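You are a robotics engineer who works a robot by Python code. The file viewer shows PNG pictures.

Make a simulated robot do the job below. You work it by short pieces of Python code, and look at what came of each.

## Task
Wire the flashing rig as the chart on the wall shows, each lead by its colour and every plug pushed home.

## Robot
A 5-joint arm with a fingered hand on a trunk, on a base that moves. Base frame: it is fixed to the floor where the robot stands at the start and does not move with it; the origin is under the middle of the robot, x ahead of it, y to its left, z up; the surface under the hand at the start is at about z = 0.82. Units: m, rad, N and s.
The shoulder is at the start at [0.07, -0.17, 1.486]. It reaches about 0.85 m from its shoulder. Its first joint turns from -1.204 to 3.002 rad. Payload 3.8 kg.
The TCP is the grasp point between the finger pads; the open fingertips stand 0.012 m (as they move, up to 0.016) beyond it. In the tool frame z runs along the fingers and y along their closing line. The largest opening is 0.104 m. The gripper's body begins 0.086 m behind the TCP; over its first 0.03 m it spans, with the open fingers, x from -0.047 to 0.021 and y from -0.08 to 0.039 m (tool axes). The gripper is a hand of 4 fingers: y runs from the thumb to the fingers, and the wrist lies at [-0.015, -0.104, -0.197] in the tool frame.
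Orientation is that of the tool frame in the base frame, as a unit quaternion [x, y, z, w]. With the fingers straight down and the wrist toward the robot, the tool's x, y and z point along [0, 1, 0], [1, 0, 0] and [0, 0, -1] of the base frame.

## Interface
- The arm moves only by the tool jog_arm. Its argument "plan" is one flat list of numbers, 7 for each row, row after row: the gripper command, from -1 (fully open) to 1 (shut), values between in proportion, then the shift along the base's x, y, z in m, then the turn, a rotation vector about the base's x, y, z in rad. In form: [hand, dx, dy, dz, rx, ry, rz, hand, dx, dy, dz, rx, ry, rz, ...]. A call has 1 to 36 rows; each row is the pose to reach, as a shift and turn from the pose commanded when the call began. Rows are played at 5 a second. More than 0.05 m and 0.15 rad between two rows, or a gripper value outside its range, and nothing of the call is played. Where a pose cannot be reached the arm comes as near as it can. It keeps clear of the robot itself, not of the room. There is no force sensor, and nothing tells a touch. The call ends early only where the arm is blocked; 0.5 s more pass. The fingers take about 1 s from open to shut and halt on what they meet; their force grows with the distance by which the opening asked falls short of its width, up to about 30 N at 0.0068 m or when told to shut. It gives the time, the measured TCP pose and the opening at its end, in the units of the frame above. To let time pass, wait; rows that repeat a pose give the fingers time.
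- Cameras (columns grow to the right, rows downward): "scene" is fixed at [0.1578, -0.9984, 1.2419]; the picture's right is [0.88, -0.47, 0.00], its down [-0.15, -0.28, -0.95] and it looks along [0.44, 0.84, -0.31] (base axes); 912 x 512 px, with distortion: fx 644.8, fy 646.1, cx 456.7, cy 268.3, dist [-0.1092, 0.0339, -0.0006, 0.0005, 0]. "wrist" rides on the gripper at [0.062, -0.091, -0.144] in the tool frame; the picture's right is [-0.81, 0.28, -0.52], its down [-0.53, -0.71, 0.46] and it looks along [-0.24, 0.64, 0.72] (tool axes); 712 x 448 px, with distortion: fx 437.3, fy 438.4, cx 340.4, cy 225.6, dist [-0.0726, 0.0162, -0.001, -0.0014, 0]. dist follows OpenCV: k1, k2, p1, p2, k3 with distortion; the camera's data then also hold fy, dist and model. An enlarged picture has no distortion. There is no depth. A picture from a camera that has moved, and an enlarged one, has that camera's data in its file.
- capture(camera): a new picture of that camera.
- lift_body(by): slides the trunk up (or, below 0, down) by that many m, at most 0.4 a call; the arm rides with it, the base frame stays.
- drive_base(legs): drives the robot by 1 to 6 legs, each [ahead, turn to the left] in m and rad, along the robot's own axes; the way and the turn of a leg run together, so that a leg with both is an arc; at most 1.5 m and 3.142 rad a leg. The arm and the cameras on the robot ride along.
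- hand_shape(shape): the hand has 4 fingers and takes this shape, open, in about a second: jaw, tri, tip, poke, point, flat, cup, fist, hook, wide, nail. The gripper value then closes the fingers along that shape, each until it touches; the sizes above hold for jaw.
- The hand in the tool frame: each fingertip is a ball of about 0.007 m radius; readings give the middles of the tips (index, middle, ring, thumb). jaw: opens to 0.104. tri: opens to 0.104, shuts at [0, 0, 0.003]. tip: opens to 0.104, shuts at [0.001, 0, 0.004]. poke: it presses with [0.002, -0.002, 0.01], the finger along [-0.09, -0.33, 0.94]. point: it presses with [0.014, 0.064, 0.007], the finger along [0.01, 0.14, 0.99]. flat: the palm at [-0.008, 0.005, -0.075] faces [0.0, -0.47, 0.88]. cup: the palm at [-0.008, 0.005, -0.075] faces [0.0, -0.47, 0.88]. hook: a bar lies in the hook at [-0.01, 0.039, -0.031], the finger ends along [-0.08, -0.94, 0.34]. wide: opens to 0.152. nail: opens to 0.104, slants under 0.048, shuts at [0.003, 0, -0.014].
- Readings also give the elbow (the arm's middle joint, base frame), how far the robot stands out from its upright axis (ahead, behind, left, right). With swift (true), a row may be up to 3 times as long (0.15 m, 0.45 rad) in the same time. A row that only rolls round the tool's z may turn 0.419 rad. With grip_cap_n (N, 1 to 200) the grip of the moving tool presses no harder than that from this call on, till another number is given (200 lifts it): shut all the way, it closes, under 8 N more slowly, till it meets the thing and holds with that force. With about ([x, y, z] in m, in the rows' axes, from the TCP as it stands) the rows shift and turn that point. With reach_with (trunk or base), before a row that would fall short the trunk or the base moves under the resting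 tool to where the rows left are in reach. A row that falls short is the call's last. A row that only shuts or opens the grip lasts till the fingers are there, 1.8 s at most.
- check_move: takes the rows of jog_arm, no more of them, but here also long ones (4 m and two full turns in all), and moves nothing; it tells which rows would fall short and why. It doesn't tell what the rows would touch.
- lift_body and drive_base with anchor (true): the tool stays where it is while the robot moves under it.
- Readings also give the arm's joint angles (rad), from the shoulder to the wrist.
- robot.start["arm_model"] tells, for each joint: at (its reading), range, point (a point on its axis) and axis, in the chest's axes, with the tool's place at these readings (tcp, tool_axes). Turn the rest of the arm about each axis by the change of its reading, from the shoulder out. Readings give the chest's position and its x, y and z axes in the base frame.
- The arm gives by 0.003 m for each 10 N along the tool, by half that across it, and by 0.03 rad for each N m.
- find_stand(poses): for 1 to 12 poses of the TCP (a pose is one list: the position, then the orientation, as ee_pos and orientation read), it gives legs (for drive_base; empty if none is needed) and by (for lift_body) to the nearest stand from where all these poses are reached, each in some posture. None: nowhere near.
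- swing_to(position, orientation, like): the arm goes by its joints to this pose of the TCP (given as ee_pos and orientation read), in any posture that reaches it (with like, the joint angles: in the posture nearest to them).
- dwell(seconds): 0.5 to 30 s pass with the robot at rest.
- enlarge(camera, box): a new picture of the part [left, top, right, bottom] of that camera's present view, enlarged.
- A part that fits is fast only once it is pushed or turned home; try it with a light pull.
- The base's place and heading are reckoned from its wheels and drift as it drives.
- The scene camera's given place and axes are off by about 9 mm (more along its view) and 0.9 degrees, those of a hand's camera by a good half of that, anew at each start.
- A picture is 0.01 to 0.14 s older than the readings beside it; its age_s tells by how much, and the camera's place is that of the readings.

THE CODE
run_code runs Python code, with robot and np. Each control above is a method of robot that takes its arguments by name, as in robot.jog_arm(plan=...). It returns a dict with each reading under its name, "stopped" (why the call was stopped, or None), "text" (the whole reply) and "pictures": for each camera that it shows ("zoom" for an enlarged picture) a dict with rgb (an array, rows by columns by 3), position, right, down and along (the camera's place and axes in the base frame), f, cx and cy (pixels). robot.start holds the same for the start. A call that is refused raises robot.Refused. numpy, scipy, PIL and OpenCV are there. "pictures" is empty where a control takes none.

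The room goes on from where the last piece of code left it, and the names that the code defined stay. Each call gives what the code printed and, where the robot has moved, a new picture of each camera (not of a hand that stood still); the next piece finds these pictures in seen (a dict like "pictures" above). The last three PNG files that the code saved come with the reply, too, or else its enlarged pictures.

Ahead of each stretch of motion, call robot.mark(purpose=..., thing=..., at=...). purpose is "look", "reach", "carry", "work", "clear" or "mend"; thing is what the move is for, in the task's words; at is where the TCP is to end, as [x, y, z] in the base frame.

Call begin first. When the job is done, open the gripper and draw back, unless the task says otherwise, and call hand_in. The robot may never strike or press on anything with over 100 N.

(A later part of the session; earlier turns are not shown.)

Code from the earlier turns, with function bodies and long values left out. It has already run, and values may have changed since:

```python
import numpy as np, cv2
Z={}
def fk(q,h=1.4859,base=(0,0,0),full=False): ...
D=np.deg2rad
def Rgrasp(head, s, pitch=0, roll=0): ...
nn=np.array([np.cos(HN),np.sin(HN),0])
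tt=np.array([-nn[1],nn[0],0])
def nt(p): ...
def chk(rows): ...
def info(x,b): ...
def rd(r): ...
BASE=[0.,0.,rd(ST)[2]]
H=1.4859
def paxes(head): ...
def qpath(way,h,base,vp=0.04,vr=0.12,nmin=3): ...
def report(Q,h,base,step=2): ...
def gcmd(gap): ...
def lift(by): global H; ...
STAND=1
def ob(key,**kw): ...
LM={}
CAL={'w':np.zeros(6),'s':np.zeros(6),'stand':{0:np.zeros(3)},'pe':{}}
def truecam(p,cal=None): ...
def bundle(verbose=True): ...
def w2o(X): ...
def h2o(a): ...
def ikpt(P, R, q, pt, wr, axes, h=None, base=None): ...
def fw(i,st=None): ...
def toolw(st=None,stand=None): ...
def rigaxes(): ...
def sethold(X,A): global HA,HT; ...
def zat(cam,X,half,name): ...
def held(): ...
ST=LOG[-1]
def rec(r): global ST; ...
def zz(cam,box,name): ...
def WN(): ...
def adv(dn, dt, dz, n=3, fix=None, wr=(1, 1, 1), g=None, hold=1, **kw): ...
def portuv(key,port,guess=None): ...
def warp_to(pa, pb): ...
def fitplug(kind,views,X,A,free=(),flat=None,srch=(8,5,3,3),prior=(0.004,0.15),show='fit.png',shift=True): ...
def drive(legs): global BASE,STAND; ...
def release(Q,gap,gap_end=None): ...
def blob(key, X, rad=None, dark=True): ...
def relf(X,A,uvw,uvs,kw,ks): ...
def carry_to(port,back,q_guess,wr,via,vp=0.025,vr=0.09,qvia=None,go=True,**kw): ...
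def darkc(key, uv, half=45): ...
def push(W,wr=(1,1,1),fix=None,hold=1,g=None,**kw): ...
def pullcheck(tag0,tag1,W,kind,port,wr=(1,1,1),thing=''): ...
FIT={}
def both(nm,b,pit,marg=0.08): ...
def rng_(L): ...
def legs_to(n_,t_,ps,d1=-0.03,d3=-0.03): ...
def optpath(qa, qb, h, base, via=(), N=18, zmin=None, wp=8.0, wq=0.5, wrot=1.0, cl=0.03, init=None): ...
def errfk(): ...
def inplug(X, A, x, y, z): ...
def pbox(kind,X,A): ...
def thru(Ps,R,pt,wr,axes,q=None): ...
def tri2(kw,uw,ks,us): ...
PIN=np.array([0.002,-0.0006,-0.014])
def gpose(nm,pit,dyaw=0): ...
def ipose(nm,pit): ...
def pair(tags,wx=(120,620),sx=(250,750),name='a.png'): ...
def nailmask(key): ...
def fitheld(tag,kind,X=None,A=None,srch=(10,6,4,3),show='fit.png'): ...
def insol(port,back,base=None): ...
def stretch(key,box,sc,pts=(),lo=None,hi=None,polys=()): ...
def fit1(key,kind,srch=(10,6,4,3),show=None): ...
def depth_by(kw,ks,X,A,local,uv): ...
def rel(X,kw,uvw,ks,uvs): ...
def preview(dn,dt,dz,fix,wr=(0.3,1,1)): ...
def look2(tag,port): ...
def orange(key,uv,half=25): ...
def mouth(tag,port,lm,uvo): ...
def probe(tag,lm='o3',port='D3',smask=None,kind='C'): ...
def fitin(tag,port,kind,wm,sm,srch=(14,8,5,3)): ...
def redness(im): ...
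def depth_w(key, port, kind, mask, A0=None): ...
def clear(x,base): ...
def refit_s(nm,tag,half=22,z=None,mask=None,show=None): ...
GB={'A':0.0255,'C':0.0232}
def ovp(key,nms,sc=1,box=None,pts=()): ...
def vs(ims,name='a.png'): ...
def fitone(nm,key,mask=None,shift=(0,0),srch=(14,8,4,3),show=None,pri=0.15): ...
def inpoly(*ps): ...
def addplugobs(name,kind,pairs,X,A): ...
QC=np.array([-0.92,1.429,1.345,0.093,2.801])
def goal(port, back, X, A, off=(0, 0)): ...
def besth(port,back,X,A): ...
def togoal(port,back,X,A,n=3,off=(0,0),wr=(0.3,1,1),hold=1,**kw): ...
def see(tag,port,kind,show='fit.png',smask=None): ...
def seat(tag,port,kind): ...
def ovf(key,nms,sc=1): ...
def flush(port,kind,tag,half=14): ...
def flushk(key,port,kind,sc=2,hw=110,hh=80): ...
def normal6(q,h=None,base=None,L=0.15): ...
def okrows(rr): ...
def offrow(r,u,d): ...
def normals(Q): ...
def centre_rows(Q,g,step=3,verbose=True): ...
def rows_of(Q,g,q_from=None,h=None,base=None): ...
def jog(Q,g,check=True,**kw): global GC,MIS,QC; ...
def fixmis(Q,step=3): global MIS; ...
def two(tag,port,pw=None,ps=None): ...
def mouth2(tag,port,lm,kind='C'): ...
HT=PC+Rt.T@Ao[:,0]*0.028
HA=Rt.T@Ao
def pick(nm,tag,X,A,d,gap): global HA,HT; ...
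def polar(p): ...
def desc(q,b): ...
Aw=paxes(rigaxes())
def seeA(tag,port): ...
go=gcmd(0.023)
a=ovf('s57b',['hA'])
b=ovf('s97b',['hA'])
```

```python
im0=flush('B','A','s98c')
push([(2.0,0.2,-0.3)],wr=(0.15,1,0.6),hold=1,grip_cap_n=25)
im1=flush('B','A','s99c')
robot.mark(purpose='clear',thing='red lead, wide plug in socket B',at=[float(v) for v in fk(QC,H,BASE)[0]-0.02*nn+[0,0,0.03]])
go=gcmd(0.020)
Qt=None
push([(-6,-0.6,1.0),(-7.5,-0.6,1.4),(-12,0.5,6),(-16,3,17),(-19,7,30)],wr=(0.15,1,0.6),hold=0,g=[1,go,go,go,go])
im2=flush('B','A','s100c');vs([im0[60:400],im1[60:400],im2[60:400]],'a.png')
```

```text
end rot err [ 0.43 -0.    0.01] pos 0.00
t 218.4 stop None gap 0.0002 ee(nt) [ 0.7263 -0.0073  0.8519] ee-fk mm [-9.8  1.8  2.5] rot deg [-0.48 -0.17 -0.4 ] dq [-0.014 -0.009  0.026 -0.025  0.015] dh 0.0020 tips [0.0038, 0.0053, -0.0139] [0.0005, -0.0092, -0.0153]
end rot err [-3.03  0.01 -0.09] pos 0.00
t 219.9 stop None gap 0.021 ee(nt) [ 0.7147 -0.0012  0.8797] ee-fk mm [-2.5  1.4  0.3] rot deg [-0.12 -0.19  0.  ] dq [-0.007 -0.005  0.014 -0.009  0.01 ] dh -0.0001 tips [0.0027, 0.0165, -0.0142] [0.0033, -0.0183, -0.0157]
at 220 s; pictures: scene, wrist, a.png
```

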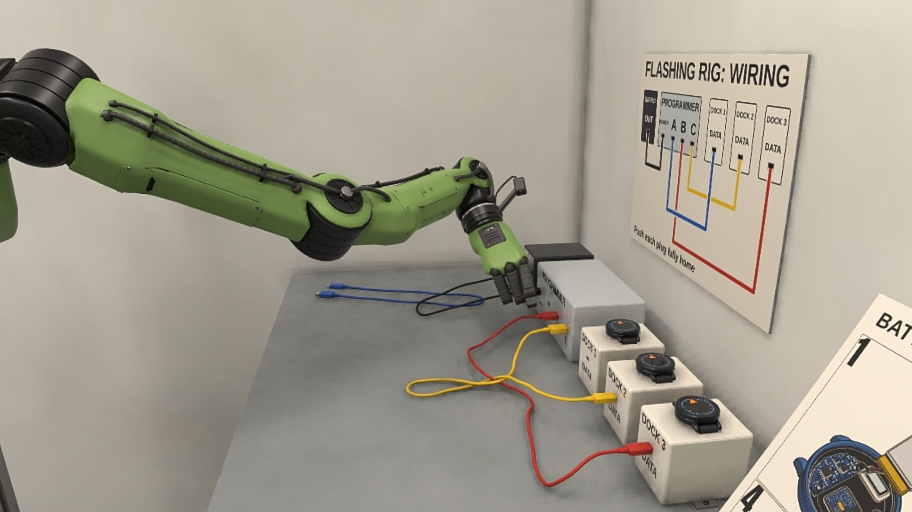

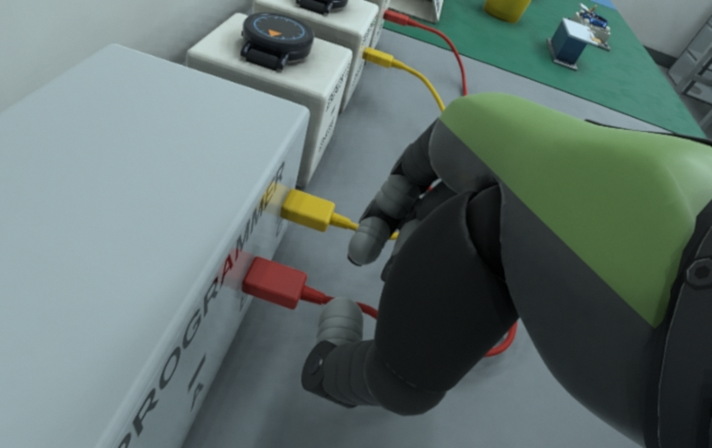

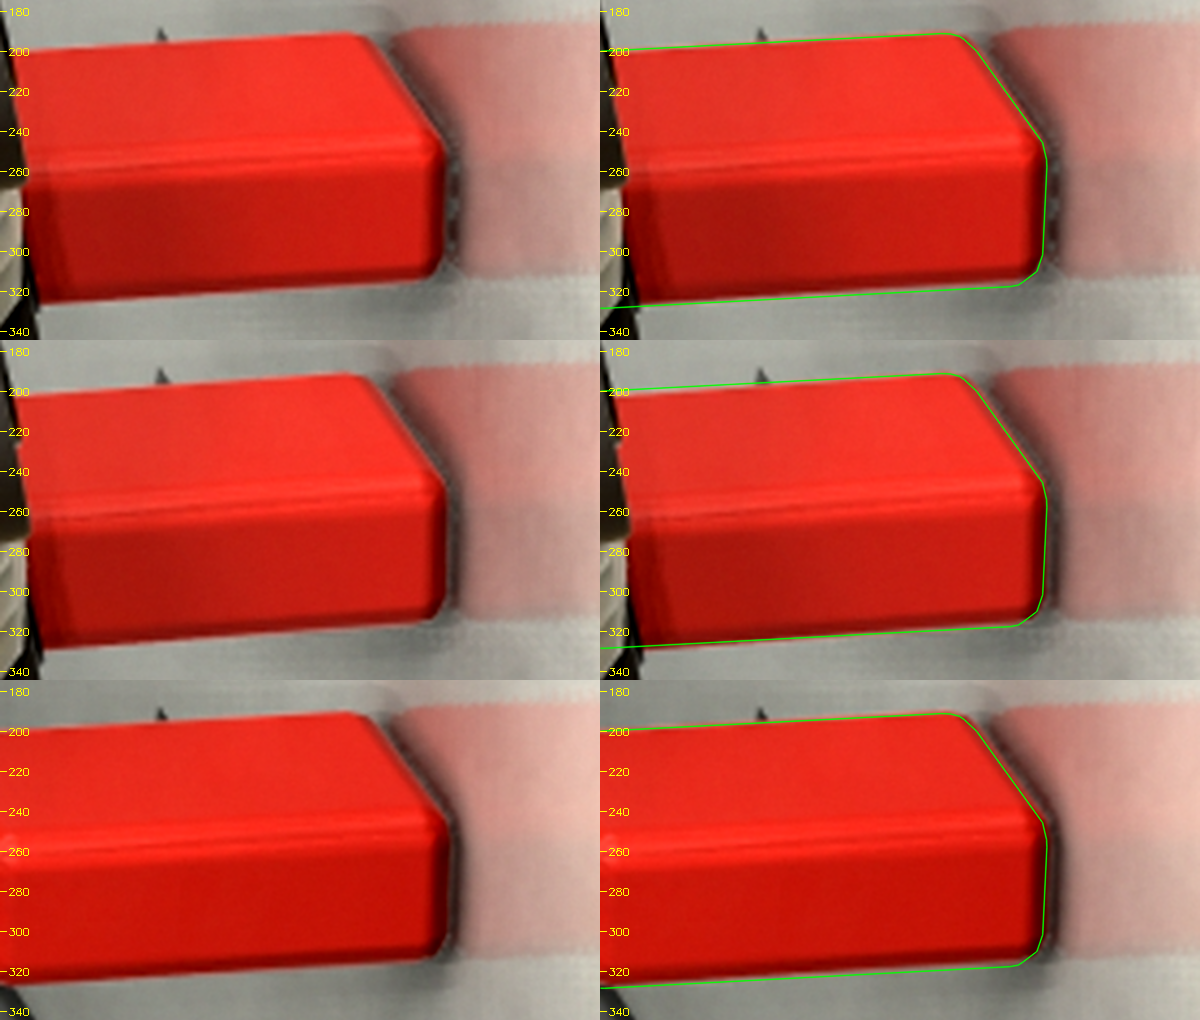

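```python
zat('scene',(FIT['bA'][0]+FIT['bC'][0])/2+0.02*nn,18,'s100b')
FIT['bA']=fitone('bA','s100b',show='f1.png')[:2]
FIT['bC']=(FIT['bC'][0],paxes(rigaxes()+D(161.8)));FIT['bC']=fitone('bC','s100b')[:2]
GB['A']=0.027
for psi in (66,67,68):
    b=(BASE[0],BASE[1],D(psi))
    for pit in (20,22):
        g,i=both('bA',b,pit);print(psi,pit,'G',[(info(x,b),round(x[5],4)) for x in g],'\n     I',[(info(x,b),round(x[5],4)) for x in i])
```

```text
fit A n 145 med|r| 0.39 tip [0.368  0.2588 0.8243] head 161.82 pitch -0.03 roll -0.01 ray miss mm 0.00
fit C n 130 med|r| 0.66 tip [0.3851 0.3034 0.8238] head 162.32 pitch -0.03 roll -0.03 ray miss mm 0.00
66 20 G [('q=[-0.83  1.83  1.78 -0.1   2.26] h=1.17 sv=0.099 dn=-0.7 dt=5.7 dz=-6.2 cl=0.03', np.float64(1.1713))] 
     I [('q=[ 0.76  1.13  0.69 -1.92  2.21] h=1.09 sv=0.126 dn=-1.8 dt=-1.5 dz=-0.2 cl=0.02', np.float64(1.0889)), ('q=[ 0.73  1.05  0.53 -1.74  2.29] h=1.16 sv=0.109 dn=-2.0 dt=-1.4 dz=0.2 cl=0.02', np.float64(1.1611))]
66 22 G [('q=[-0.81  1.81  1.77 -0.07  2.26] h=1.17 sv=0.102 dn=-0.6 dt=6.1 dz=-6.3 cl=0.03', np.float64(1.1687))] 
     I [('q=[ 0.69  1.03  0.5  -1.67  2.35] h=1.19 sv=0.103 dn=-2.0 dt=-1.4 dz=0.4 cl=0.03', np.float64(1.1868))]
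67 20 G [('q=[-0.83  1.8   1.77 -0.11  2.24] h=1.18 sv=0.098 dn=-0.7 dt=6.6 dz=-7.2 cl=0.03', np.float64(1.1798))] 
     I [('q=[ 0.73  1.05  0.44 -1.67  2.31] h=1.18 sv=0.106 dn=-2.1 dt=-1.4 dz=0.4 cl=0.02', np.float64(1.1803))]
67 22 G [('q=[-0.82  1.77  1.76 -0.07  2.24] h=1.18 sv=0.101 dn=-0.6 dt=6.9 dz=-7.2 cl=0.03', np.float64(1.1775))] 
     I [('q=[ 0.69  1.03  0.43 -1.62  2.36] h=1.20 sv=0.101 dn=-2.1 dt=-1.4 dz=0.5 cl=0.03', np.float64(1.1997))]
68 20 G [('q=[-0.84  1.76  1.76 -0.11  2.21] h=1.19 sv=0.097 dn=-0.9 dt=7.6 dz=-8.5 cl=0.03', np.float64(1.1881))] 
     I [('q=[ 0.73  1.06  0.38 -1.62  2.31] h=1.19 sv=0.104 dn=-2.2 dt=-1.3 dz=0.5 cl=0.02', np.float64(1.1908))]
68 22 G [('q=[-0.82  1.74  1.74 -0.07  2.21] h=1.19 sv=0.100 dn=-0.7 dt=7.7 dz=-8.2 cl=0.03', np.float64(1.1862))] 
     I [('q=[ 0.7   1.03  0.37 -1.57  2.37] h=1.21 sv=0.100 dn=-2.2 dt=-1.3 dz=0.6 cl=0.03', np.float64(1.2079))]
at 220 s; pictures: f1.png
```

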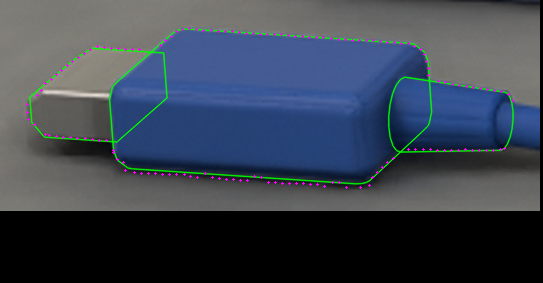

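```python
bA_=(BASE[0],BASE[1],D(67.4));g,i=both('bA',bA_,22);hG=g[0][5];qG=g[0][:5];print(qG,hG)
X,A=FIT['bA'];hd=h2o(np.arctan2(A[1,0],A[0,0]));Rg=Rgrasp(hd,1,D(22));Pg=inplug(X,A,-27,0.5,8.6)
qh=qG.copy()
pa,pb=fk(QC,H,BASE)[0],fk(qh,H,BASE)[0];print(nt(pb))
way=optpath(QC,qh,H,BASE,zmin=lambda p:min(0.895,pa[2]+0.5*np.linalg.norm((p-pa)[:2]),pb[2]+0.5*np.linalg.norm((p-pb)[:2])),xpen=lambda p,R:[60*max(0,p@nn-pa@nn-0.02*(R[:,0]@nn-0.93))])
Q=qpath(way,H,BASE,vp=0.04,vr=0.135);report(Q,H,BASE,2)
fixmis(Q,4);print(chk(rows_of(Q,gcmd(0.028))))
for psi in (59,63,67.4): b=(BASE[0],BASE[1],D(psi));print(psi,np.round(nt(fk(qh,H,b)[0]),3),clear(np.r_[qh,H],b))
```

```text
[-0.8194  1.7589  1.7524 -0.0668  2.2262] 1.1810170545630982
[0.4535 0.178  0.8353]
0 [ 0.52  0.96  0.9  -1.94  2.34] [0.717 0.002 0.882] cl 0.060 xhead 3 z [ 0.37 -0.08 -0.93]
2 [ 0.38  0.97  1.14 -1.93  2.29] [0.711 0.024 0.892] cl 0.072 xhead 16 z [ 0.44 -0.03 -0.9 ]
4 [ 0.21  0.99  1.4  -1.89  2.25] [0.693 0.051 0.899] cl 0.091 xhead 33 z [ 0.5   0.05 -0.86]
6 [ 0.05  1.03  1.61 -1.81  2.23] [0.667 0.076 0.901] cl 0.112 xhead 49 z [ 0.52  0.16 -0.84]
8 [-0.1   1.08  1.79 -1.69  2.22] [0.637 0.101 0.901] cl 0.111 xhead 66 z [ 0.5   0.28 -0.82]
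10 [-0.25  1.16  1.91 -1.53  2.23] [0.605 0.124 0.899] cl 0.109 xhead 82 z [ 0.43  0.38 -0.82]
12 [-0.39  1.26  1.99 -1.33  2.24] [0.572 0.146 0.894] cl 0.105 xhead 97 z [ 0.33  0.45 -0.83]
14 [-0.51  1.37  2.01 -1.1   2.25] [0.54  0.166 0.881] cl 0.095 xhead 111 z [ 0.18  0.48 -0.86]
16 [-0.62  1.48  1.97 -0.83  2.25] [0.51  0.18  0.866] cl 0.083 xhead 124 z [ 0.03  0.46 -0.89]
18 [-0.7   1.6   1.91 -0.54  2.25] [0.484 0.188 0.851] cl 0.070 xhead 137 z [-0.13  0.38 -0.92]
20 [-0.78  1.7   1.81 -0.22  2.24] [0.462 0.185 0.84 ] cl 0.059 xhead 148 z [-0.28  0.25 -0.93]
22 [-0.82  1.76  1.75 -0.07  2.23] [0.453 0.178 0.835] cl 0.053 xhead 153 z [-0.33  0.17 -0.93]
centres {0: 1.25, 4: 0.75, 8: 1.75, 12: 1.0, 16: -1.75, 20: -0.75, 22: -1.25} widths [6.0, 4.5, 4.5, 5.0, 4.0, 5.5, 5.5]
MIS [-0.6036  1.3667 -0.4348] [-0.2212  0.1777 -0.2366] resid [ 0.19 -0.47  0.51  0.08 -0.32  0.5  -0.29]
every row is in reach
59 [0.452 0.18  0.835] 0.05323673679999311
63 [0.425 0.214 0.835] 0.05323673679999311
67.4 [0.392 0.249 0.835] 0.05323673679999311
at 220 s; pictures: scene, wrist
```

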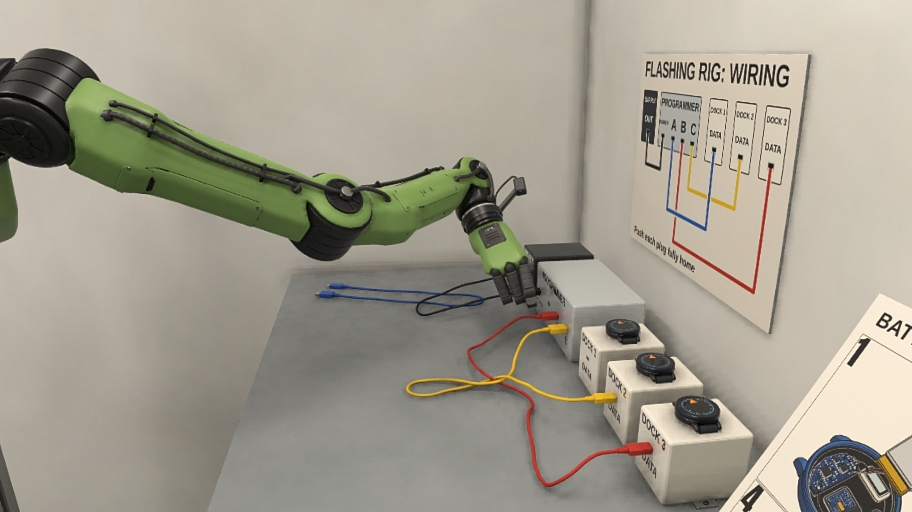

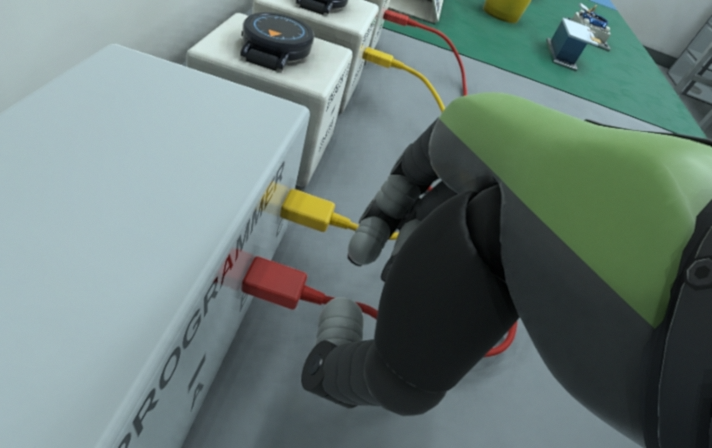

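```python
robot.mark(purpose='reach',thing='blue lead, wide plug',at=[float(v) for v in Pg-Rg@PIN])
jog(Q,gcmd(0.028))
drive([[0,D(67.5)-BASE[2]]])
Z['W101']=WN();zat('wrist',X-0.018*A[:,0]+0.02*tt,90,'w101');zat('scene',X-0.02*A[:,0]+0.02*tt,20,'s101')
vs([ovp('w101',['bA','bC']),ovp('s101',['bA','bC'])],'b.png')
```

```text
t 225.1 stop None gap 0.0276 ee(nt) [0.4519 0.1788 0.8358] ee-fk mm [-1.5  0.7  0.5] rot deg [0.23 0.29 0.26] dq [ 0.002 -0.003 -0.     0.009 -0.002] dh -0.0000 tips [0.0024, 0.0206, -0.0124] [0.0019, -0.022, -0.0145]
base [-0.0466 -0.1934] 67.47401262113596 [0.511, 0.272, 0.309, 0.568]
t 226.2 stop None gap 0.0276 ee(nt) [0.3921 0.2491 0.8369] ee-fk mm [0.4 0.3 1.6] rot deg [0.03 0.26 0.28] dq [ 0.002 -0.003 -0.     0.006 -0.002] dh -0.0000 tips [0.0024, 0.0206, -0.0124] [0.0019, -0.022, -0.0145]
at 226 s; pictures: scene, wrist, b.png
```

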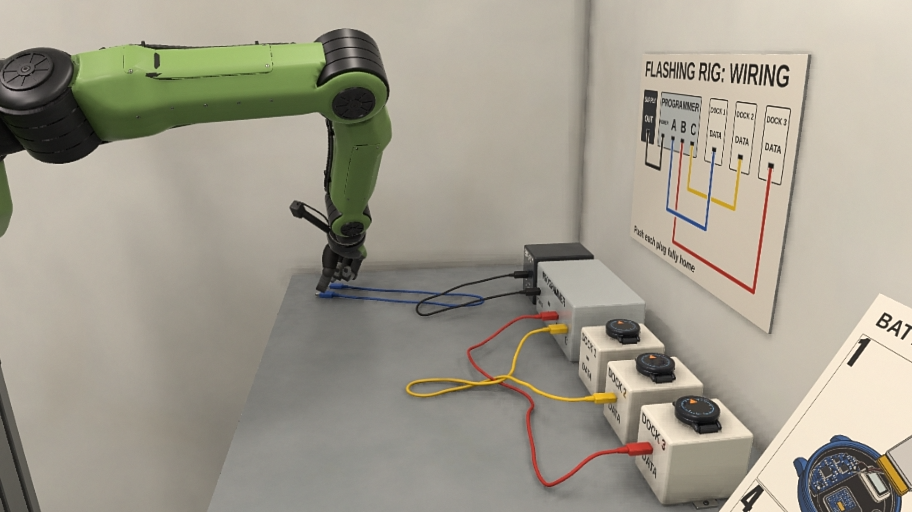

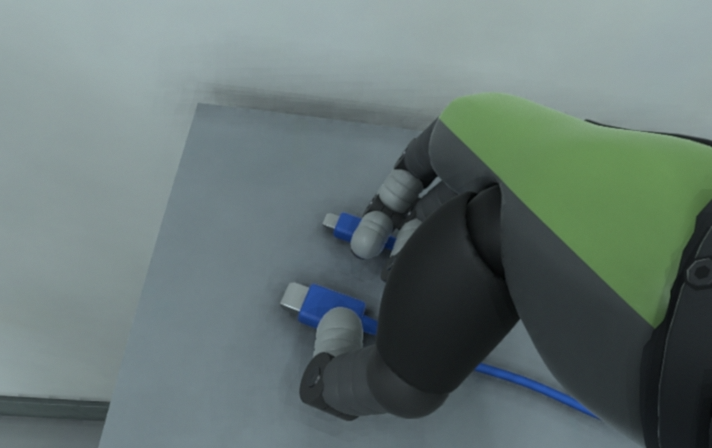

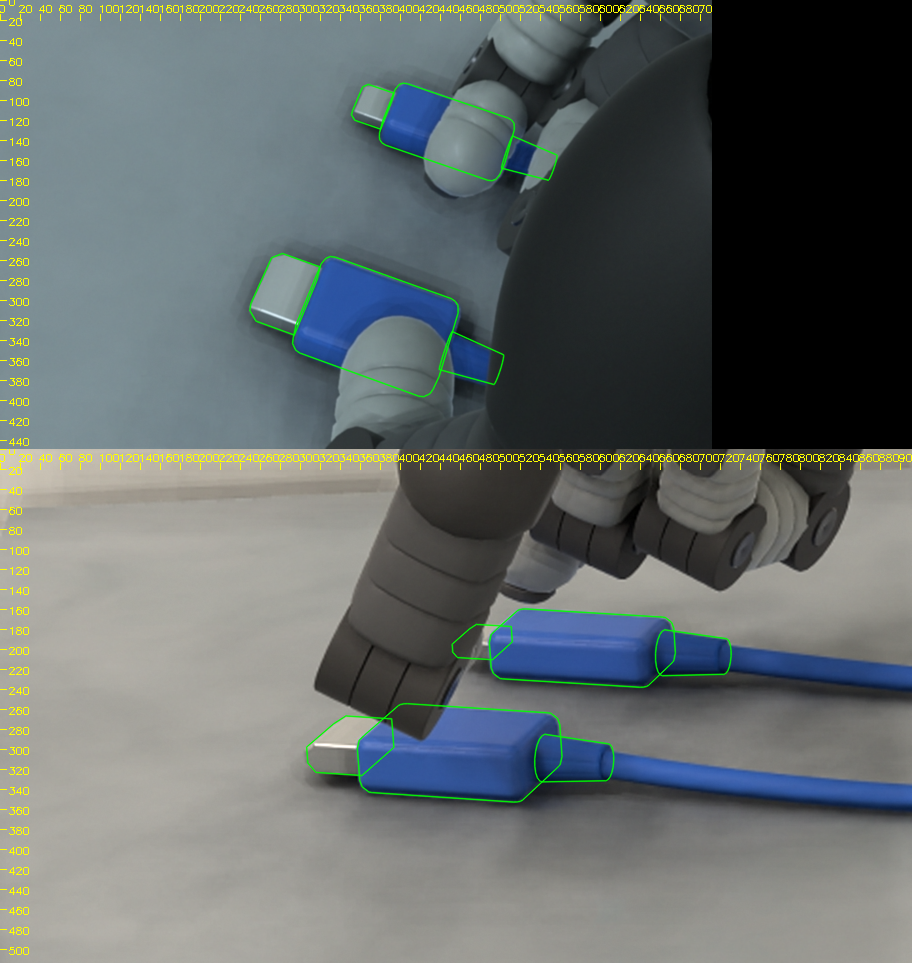

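```python
X,A,_=fitone('bA','w101',mask=nailmask('w101'),pri=0.02);FIT['bA']=(X,A)
tp=[1000*A.T@(fw(i)-X) for i in (0,3)];print('tips in plug frame',np.round(tp,1))
dz=np.mean(tp,0)[2]-4.6;print(dz)
if abs(np.mean(tp,0)[1]-0.7)<2:
    lift(-dz/1000)
    Z['W102']=WN();zat('wrist',X-0.018*A[:,0],66,'w102');zat('scene',X-0.02*A[:,0],20,'s102')
    vs([ovf('w102',['bA','bC']),ovp('s102',['bA'])],'b.png')
    X2,A2,_=fitone('bA','w102',mask=nailmask('w102'));print('tips in plug frame',[np.round(1000*A2.T@(fw(i)-X2),1) for i in (0,3)])
```

```text
fit A n 82 med|r| 0.29 tip [0.3681 0.2587 0.8243] head 161.53 pitch -0.00 roll -0.00 ray miss mm 0.00
tips in plug frame [[-25.6 -21.7  24.5]
 [-27.2  20.9  26.3]]
20.828225774848974
t 227.2 stop None gap 0.0271 ee(nt) [0.3907 0.2485 0.8156] ee-fk mm [-1.  -0.2  1.1] rot deg [0.59 0.16 0.17] dq [ 0.007 -0.01   0.004  0.001 -0.009] dh -0.0002 tips [0.0016, 0.0194, -0.0138] [0.0019, -0.022, -0.0145]
fit A n 140 med|r| 0.28 tip [0.3668 0.2575 0.8243] head 161.38 pitch -0.01 roll -0.01 ray miss mm 0.00
tips in plug frame [array([-26.5, -20.8,   4.7]), array([-27. ,  20.6,   5.2])]
at 227 s; pictures: scene, wrist, b.png
```

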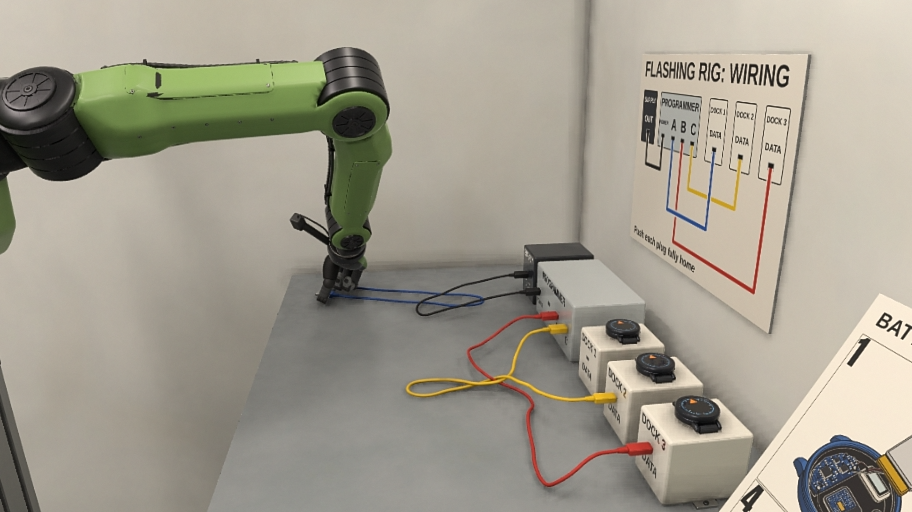

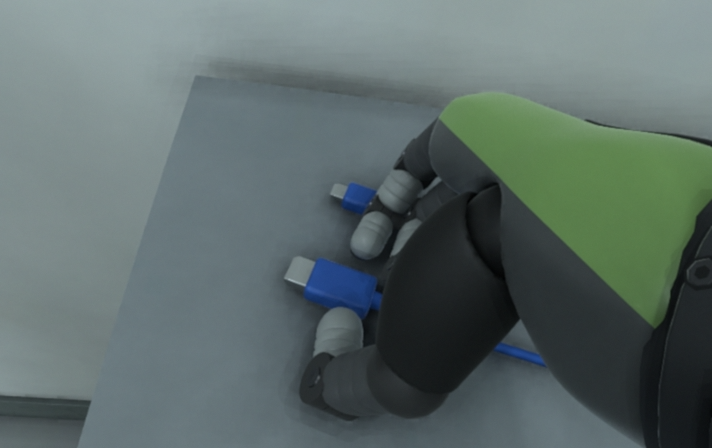

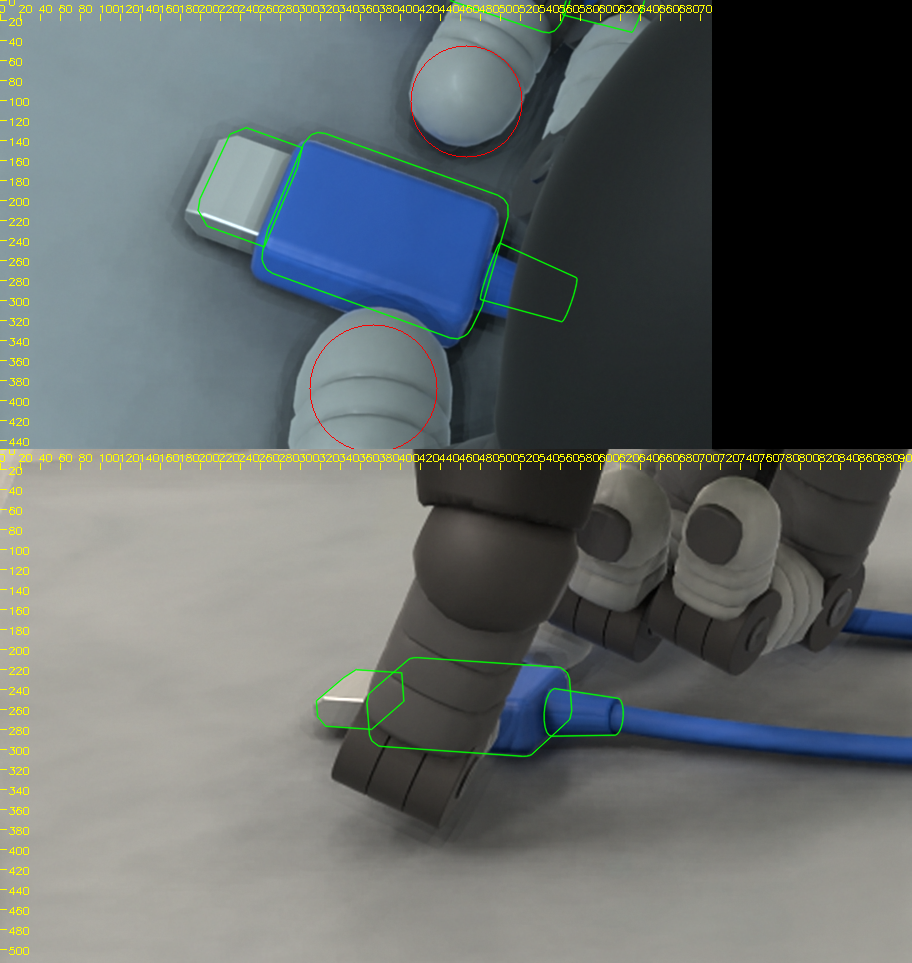

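```python
zat('wrist',FIT['bC'][0]-0.02*FIT['bC'][1][:,0],45,'w102c')
zat('scene',X-0.03*A[:,0]+0.02*tt,10,'s102c')
vs([ovp('w102c',['bC']),Z['s102c']['rgb']],'b.png')
print(ST['text'])
```

```text
t: 227.2
ee_pos: [0.454, 0.0912, 0.8156]
orientation: [0.328, 0.925, 0.069, -0.181]
finger_gap: 0.0271
shape: nail
fingertips: [[0.0016, 0.0194, -0.0138], [-0.0079, -0.004, -0.0471], [-0.025, -0.0063, -0.0561], [0.0019, -0.022, -0.0145]]
joint angles: [-0.812, 1.749, 0.0, 1.756, 0.0, -0.066, 2.217]
elbow: [0.406, -0.2327, 1.2032]
trunk travel left (down, up): [-0.633, 0.307]
robot x, y, heading: [-0.1134, -0.1625, 1.176]
stands out: [0.511, 0.272, 0.309, 0.567]
chest position: [-0.1135, -0.1623, 1.1801]
chest axes: [[0.3842, 0.9233, 0.0004], [-0.9233, 0.3842, -0.0001], [-0.0002, -0.0003, 1.0]]
at 227 s; pictures: b.png
```

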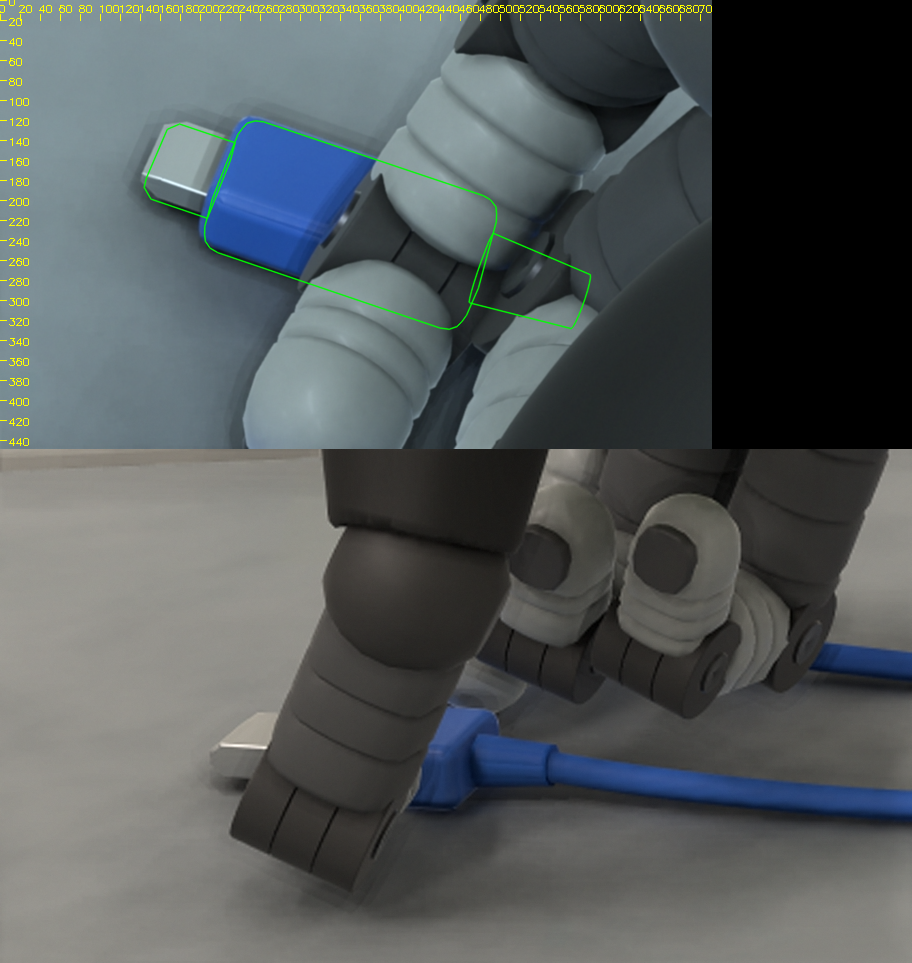

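```python
pick('bA','103',X2,A2,(0,0.9,-1.6),0.0242)
```

```text
end err mm 0.00 rot [ 0.01  0.75 -0.02] q [-0.83  1.76  1.76 -0.08  2.22]
end err mm 0.03 rot [ 0.08 -9.55  0.44] q [-0.76  1.67  1.68  0.11  2.23]
t 228.7 stop None gap 0.0134 ee(nt) [0.3909 0.2477 0.8142] ee-fk mm [-0.7 -0.1  1.4] rot deg [0.15 0.27 0.21] dq [ 0.001 -0.004 -0.001  0.005 -0.004] dh -0.0002 tips [0.0023, 0.0131, -0.0139] [0.0034, -0.0165, -0.0152]
fit A n 117 med|r| 0.33 tip [0.3666 0.2565 0.8243] head 162.05 pitch -0.01 roll -0.00 ray miss mm 0.00
HT [ 0.026  -0.001  -0.0015] axis [ 0.9305 -0.0007  0.3663]
tips in plug frame [array([-26.6, -14.1,   2.8]), array([-26.1,  15.5,   4.4])]
t 229.5 stop None gap 0.0122 ee(nt) [0.3878 0.2488 0.8255] ee-fk mm [-1.6  0.3 -0. ] rot deg [-0.01  0.42  0.01] dq [0.    0.    0.003 0.004 0.005] dh 0.0005 tips [0.0021, 0.0125, -0.0126] [0.0036, -0.015, -0.0153]
at 230 s; pictures: scene, wrist, fit.png, b.png
```

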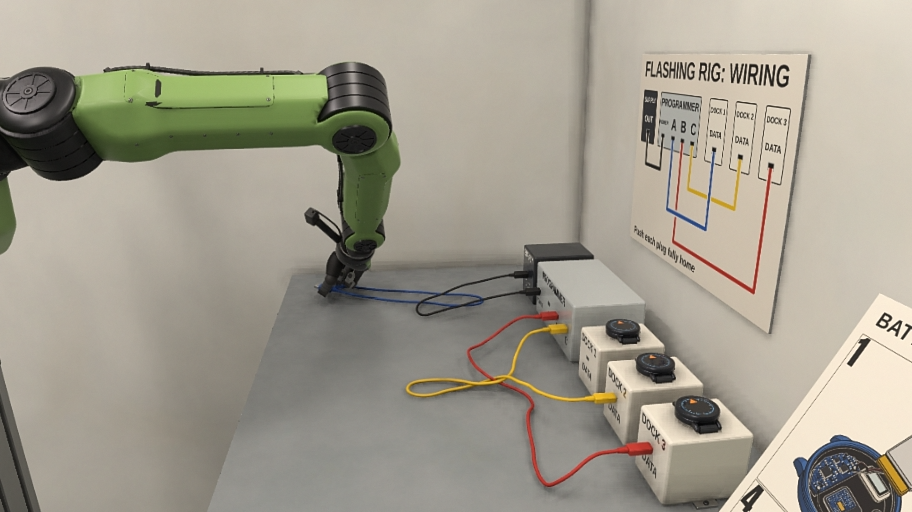

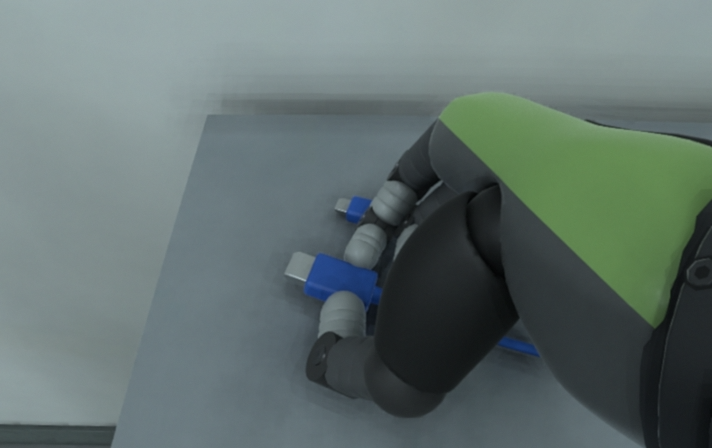

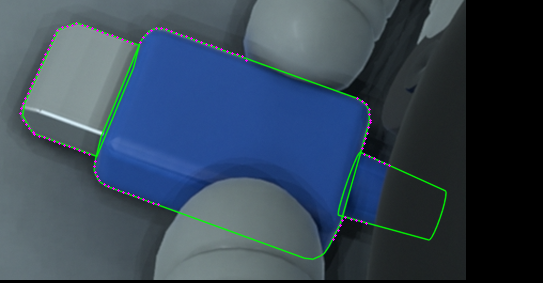

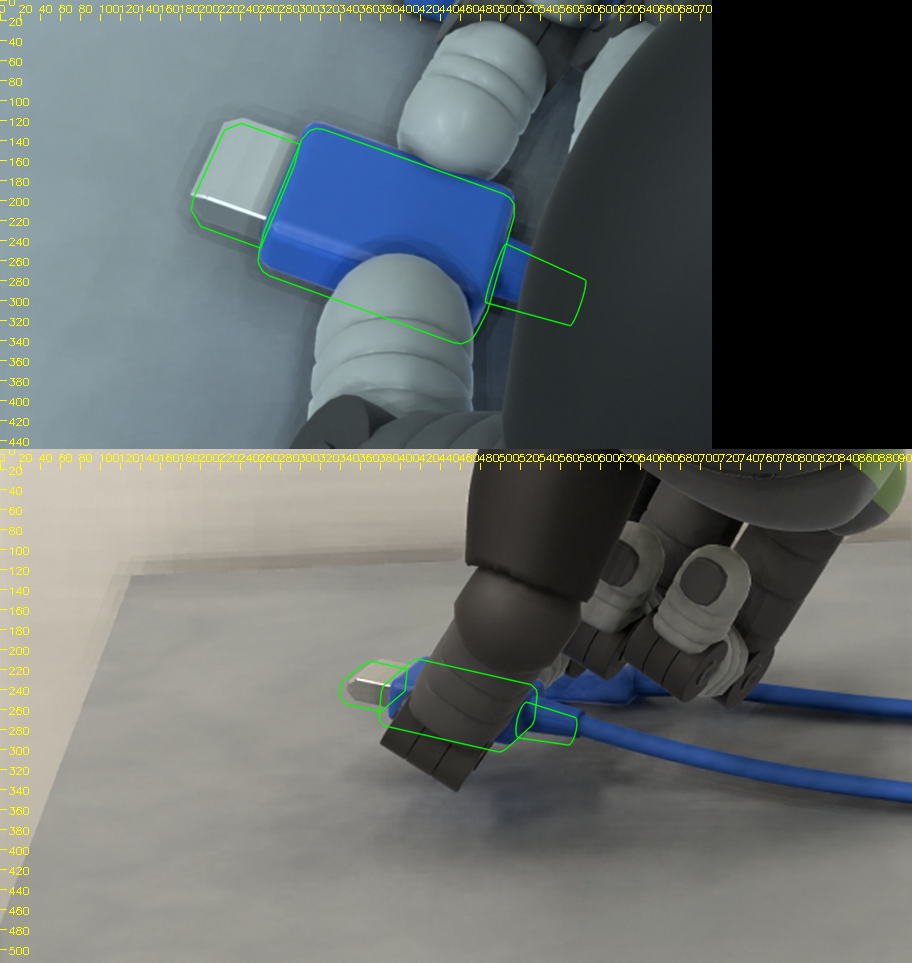

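```python
X,A=fit1('w103u','A',srch=(12,8,4,3));sethold(X,A)
hn=h2o(rigaxes());Ao=paxes(hn)
print([(info(x,BASE),round(x[5],3)) for x in insol('A',-0.003)],H)
q0_=np.array([0.68,1.03,0.5,-1.7,2.36])
for back in (0.016,0,-0.004,-0.016):
    print(back,ikpt(w2o(LM['A'])+Ao@[-back,0,0],Ao@HA.T,q0_,HT,(0.3,1,1),Ao))
qi,e,er=ikpt(w2o(LM['A'])+Ao@[-0.017,0,0.002],Ao@HA.T,q0_,HT,(0.3,1,1),Ao)
pa=fk(QC,H,BASE)[0];pb=fk(qi,H,BASE)[0]
way=optpath(QC,qi,H,BASE,zmin=lambda p:min(0.90,pa[2]+0.9*np.linalg.norm((p-pa)[:2]),pb[2]+0.7*np.linalg.norm((p-pb)[:2])),xpen=lambda p,R:[60*max(0,p@nn-pb@nn+0.35*max(0,p@tt-pb@tt-0.01)),30*max(0,p@tt-0.29)],N=22)
Q=qpath(way,H,BASE,vp=0.025,vr=0.10)
for k in list(range(0,len(Q),2))+[len(Q)-1]: print(k,np.round(Q[k],2),desc(Q[k],BASE))
```

```text
fit A n 104 med|r| 0.25 tip [0.3655 0.2576 0.8413] head 162.22 pitch 9.03 roll 2.73 ray miss mm 0.00
HT [ 0.026  -0.0009 -0.0017] axis [ 0.9264 -0.0004  0.3766]
[('q=[ 0.65  1.03  0.48 -1.67  2.37] h=1.20 sv=0.103 dn=-2.0 dt=-1.4 dz=0.5 cl=0.03', np.float64(1.195))] 1.1802946091345932
0.016 (array([ 0.5576,  1.0246,  0.6415, -1.8398,  2.3747]), np.float64(1.6442566499003092e-05), array([-5.181 ,  0.133 , -0.3112]))
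0 (array([ 0.6264,  1.0388,  0.5428, -1.7417,  2.3572]), np.float64(5.5839276971165534e-06), array([-1.5711,  0.0642, -0.1063]))
-0.004 (array([ 0.6451,  1.0427,  0.5166, -1.7153,  2.3525]), np.float64(2.1975998514309436e-06), array([-0.5764,  0.0262, -0.0402]))
-0.016 (array([ 0.7052,  1.0553,  0.434 , -1.6305,  2.3379]), np.float64(1.1053000955236094e-05), array([ 2.6622, -0.1664,  0.2033]))
0 [-0.75  1.67  1.66  0.15  2.25] [0.394 0.252 0.831] head 162 pitch 10 roll 2 cl 0.040
2 [-0.7   1.67  1.53  0.31  2.31] [0.421 0.267 0.859] head 161 pitch 14 roll 2 cl 0.064
4 [-0.65  1.67  1.4   0.43  2.39] [0.457 0.28  0.89 ] head 159 pitch 17 roll 1 cl 0.091
6 [-0.62  1.66  1.3   0.44  2.45] [0.502 0.288 0.905] head 152 pitch 18 roll -0 cl 0.105
8 [-0.6   1.63  1.25  0.33  2.5 ] [0.551 0.291 0.905] head 143 pitch 18 roll -2 cl 0.106
10 [-0.58  1.6   1.26  0.14  2.53] [0.59  0.292 0.901] head 133 pitch 16 roll -5 cl 0.096
12 [-0.56  1.57  1.32 -0.11  2.56] [0.616 0.293 0.899] head 123 pitch 15 roll -9 cl 0.085
14 [-0.53  1.54  1.41 -0.39  2.56] [0.631 0.289 0.9  ] head 114 pitch 15 roll -13 cl 0.086
16 [-0.48  1.48  1.51 -0.68  2.55] [0.639 0.276 0.9  ] head 104 pitch 15 roll -16 cl 0.092
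18 [-0.41  1.39  1.58 -0.95  2.51] [0.646 0.255 0.9  ] head 93 pitch 16 roll -18 cl 0.099
20 [-0.32  1.31  1.61 -1.18  2.46] [0.654 0.231 0.901] head 82 pitch 17 roll -19 cl 0.098
22 [-0.22  1.24  1.61 -1.38  2.42] [0.663 0.205 0.902] head 71 pitch 16 roll -19 cl 0.100
24 [-0.12  1.18  1.57 -1.56  2.38] [0.672 0.179 0.903] head 60 pitch 15 roll -18 cl 0.103
26 [-0.02  1.13  1.49 -1.71  2.36] [0.682 0.153 0.903] head 48 pitch 14 roll -17 cl 0.104
28 [ 0.09  1.1   1.38 -1.82  2.34] [0.691 0.126 0.902] head 37 pitch 12 roll -15 cl 0.098
30 [ 0.2   1.07  1.24 -1.89  2.33] [0.7   0.1   0.896] head 26 pitch 9 roll -13 cl 0.089
32 [ 0.33  1.05  1.04 -1.92  2.34] [0.708 0.077 0.883] head 15 pitch 6 roll -11 cl 0.074
34 [ 0.47  1.03  0.79 -1.89  2.36] [0.715 0.053 0.866] head 4 pitch 2 roll -7 cl 0.059
36 [ 0.55  1.03  0.65 -1.85  2.37] [0.717 0.041 0.856] head -0 pitch -0 roll -5 cl 0.051
36 [ 0.55  1.03  0.65 -1.85  2.37] [0.717 0.041 0.856] head -0 pitch -0 roll -5 cl 0.051
at 230 s; pictures: none, as the robot has not moved
```

```python
Q=qpath(way,H,BASE,vp=0.027,vr=0.105);print(len(Q))
fixmis(Q,4)
robot.mark(purpose='carry',thing='blue lead, wide plug',at=[float(v) for v in pb])
jog(Q,1,grip_cap_n=12)
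see('104','A','A')
print(portuv('w104','A'),portuv('s104','A'))
```

```text
35
centres {0: 0.25, 4: -0.75, 8: 0.75, 12: -1.25, 16: -1.25, 20: 0.75, 24: 0.75, 28: 1.25, 32: 1.25, 34: 1.5} widths [5.0, 4.5, 4.5, 5.5, 8.5, 4.5, 4.5, 4.5, 4.5, 5.0]
MIS [-0.2834 -1.5612 -0.6576] [0.0334 0.3274 0.2881] resid [ 0.3  -0.84  0.87 -0.26 -0.32  0.26 -0.17  0.09 -0.06  0.17]
t 237.1 stop None gap 0.0119 ee(nt) [0.7163 0.0425 0.8567] ee-fk mm [-0.7  1.   0.5] rot deg [-0.02 -0.1  -0.01] dq [-0.    -0.     0.005 -0.004  0.001] dh 0.0003 tips [0.0036, 0.0123, -0.0133] [0.0036, -0.015, -0.0153]
[158.0676 164.5065] [648.1099 275.2943]
at 237 s; pictures: scene, wrist, b.png
```

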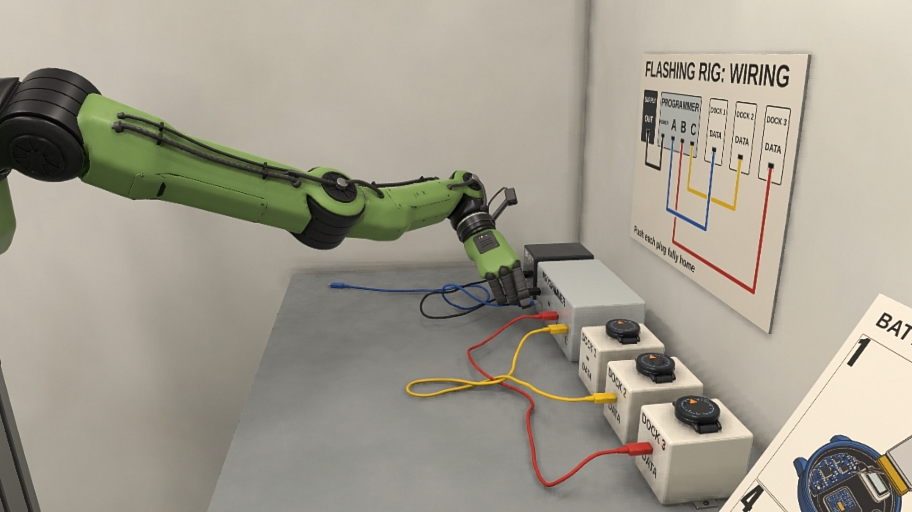

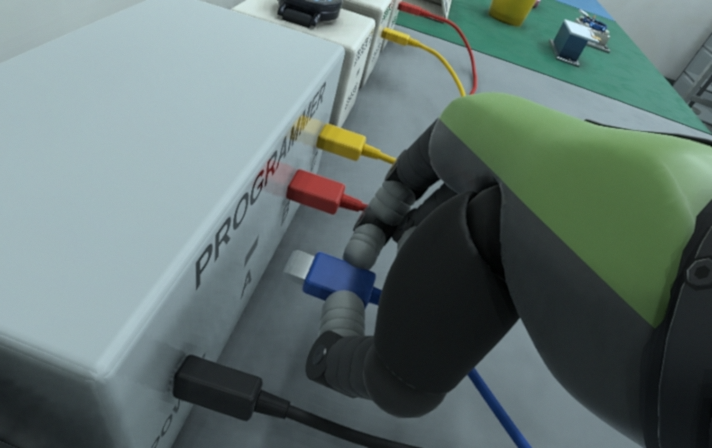

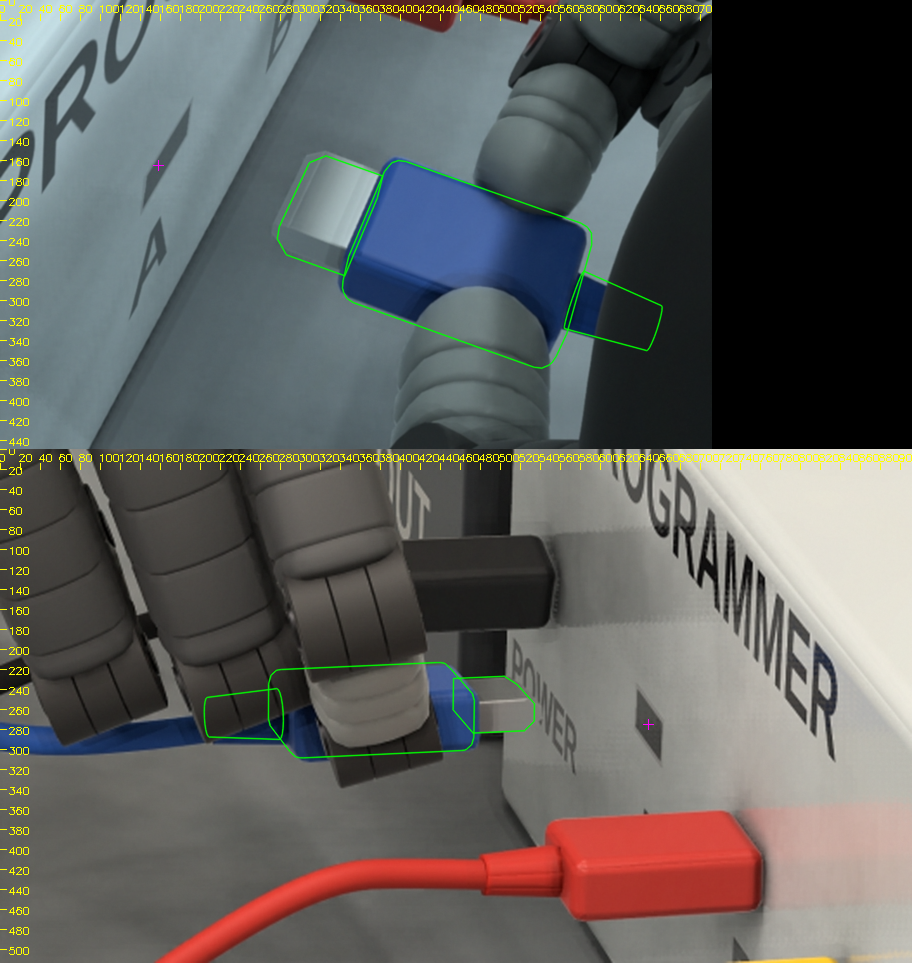

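```python
uw=darkc('w104',(166,156),66);us=darkc('s104',(649,276),50);print(uw,us)
ob('w104',A=(*uw,1.0));bundle(False);Aw=paxes(rigaxes());print(CAL['stand'][STAND])
X,A=held();c=truecam(Z['s104']);m=nailmask('s104')
X,A,_=fitplug('A',{'w104':nailmask('w104'),'s104':lambda p:m(p) and (p[0]>428 or (p[0]>285 and p[1]>295))},X,A,srch=(12,6,4,3),prior=(0.002,0.06),show='fit.png');sethold(X,A)
r_=rel(X,'w104',uw,'s104',us);off=(r_-1000*Aw.T@(LM['A']-X))/1000;print(off)
```

```text
w104 blob px 1144 extent 47 101
s104 blob px 1050 extent 26 69
[165.6722 156.3234] [648.6181 276.2276]
[0.001  0.0001 0.0095]
fit A n 144 med|r| 0.39 tip [0.7415 0.0515 0.8687] head -1.00 pitch 1.37 roll -6.21 ray miss mm 0.02
HT [ 0.0266  0.0001 -0.001 ] axis [0.9351 0.0155 0.3541]
port-tip mm [16.16 -2.02 -3.55] miss 0.01
[ 0.     -0.0001 -0.0001]
at 237 s; pictures: fit.png
```

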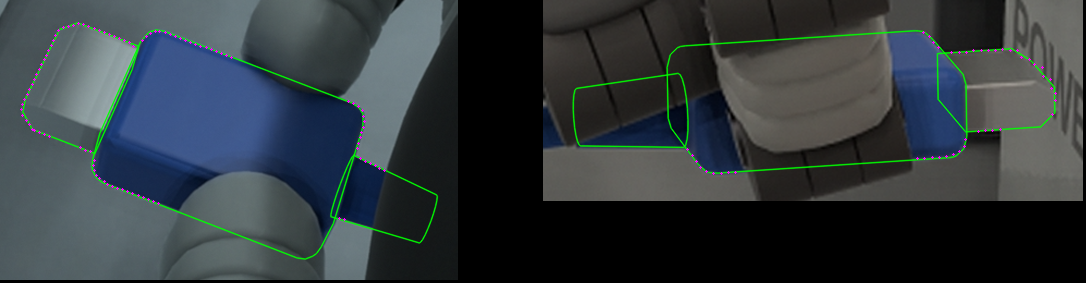

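```python
togoal('A',0.0018,X,A,n=4)
X,A=seeA('105','A')
```

```text
end err mm 0.01 rot [-3.29  0.14 -0.22] q [ 0.63  1.04  0.54 -1.75  2.33]
t 238.4 stop None gap 0.0119 ee(nt) [0.7308 0.0413 0.8537] ee-fk mm [-0.3  1.6  0.4] rot deg [-0.03  0.03 -0.27] dq [ 0.002 -0.001  0.003 -0.004  0.003] dh 0.0003 tips [0.0036, 0.0123, -0.0133] [0.0036, -0.015, -0.0153]
fit A n 139 med|r| 0.33 tip [0.7559 0.05   0.8648] head -0.41 pitch -0.05 roll -3.26 ray miss mm 0.01
HT [ 0.0267 -0.0003 -0.0016] axis [0.9358 0.0145 0.3523]
port-tip [ 1.7244 -0.3603  0.3863]
[281.9971 189.5607] [536.4919 246.2244]
at 238 s; pictures: scene, wrist, fit.png, a.png
```

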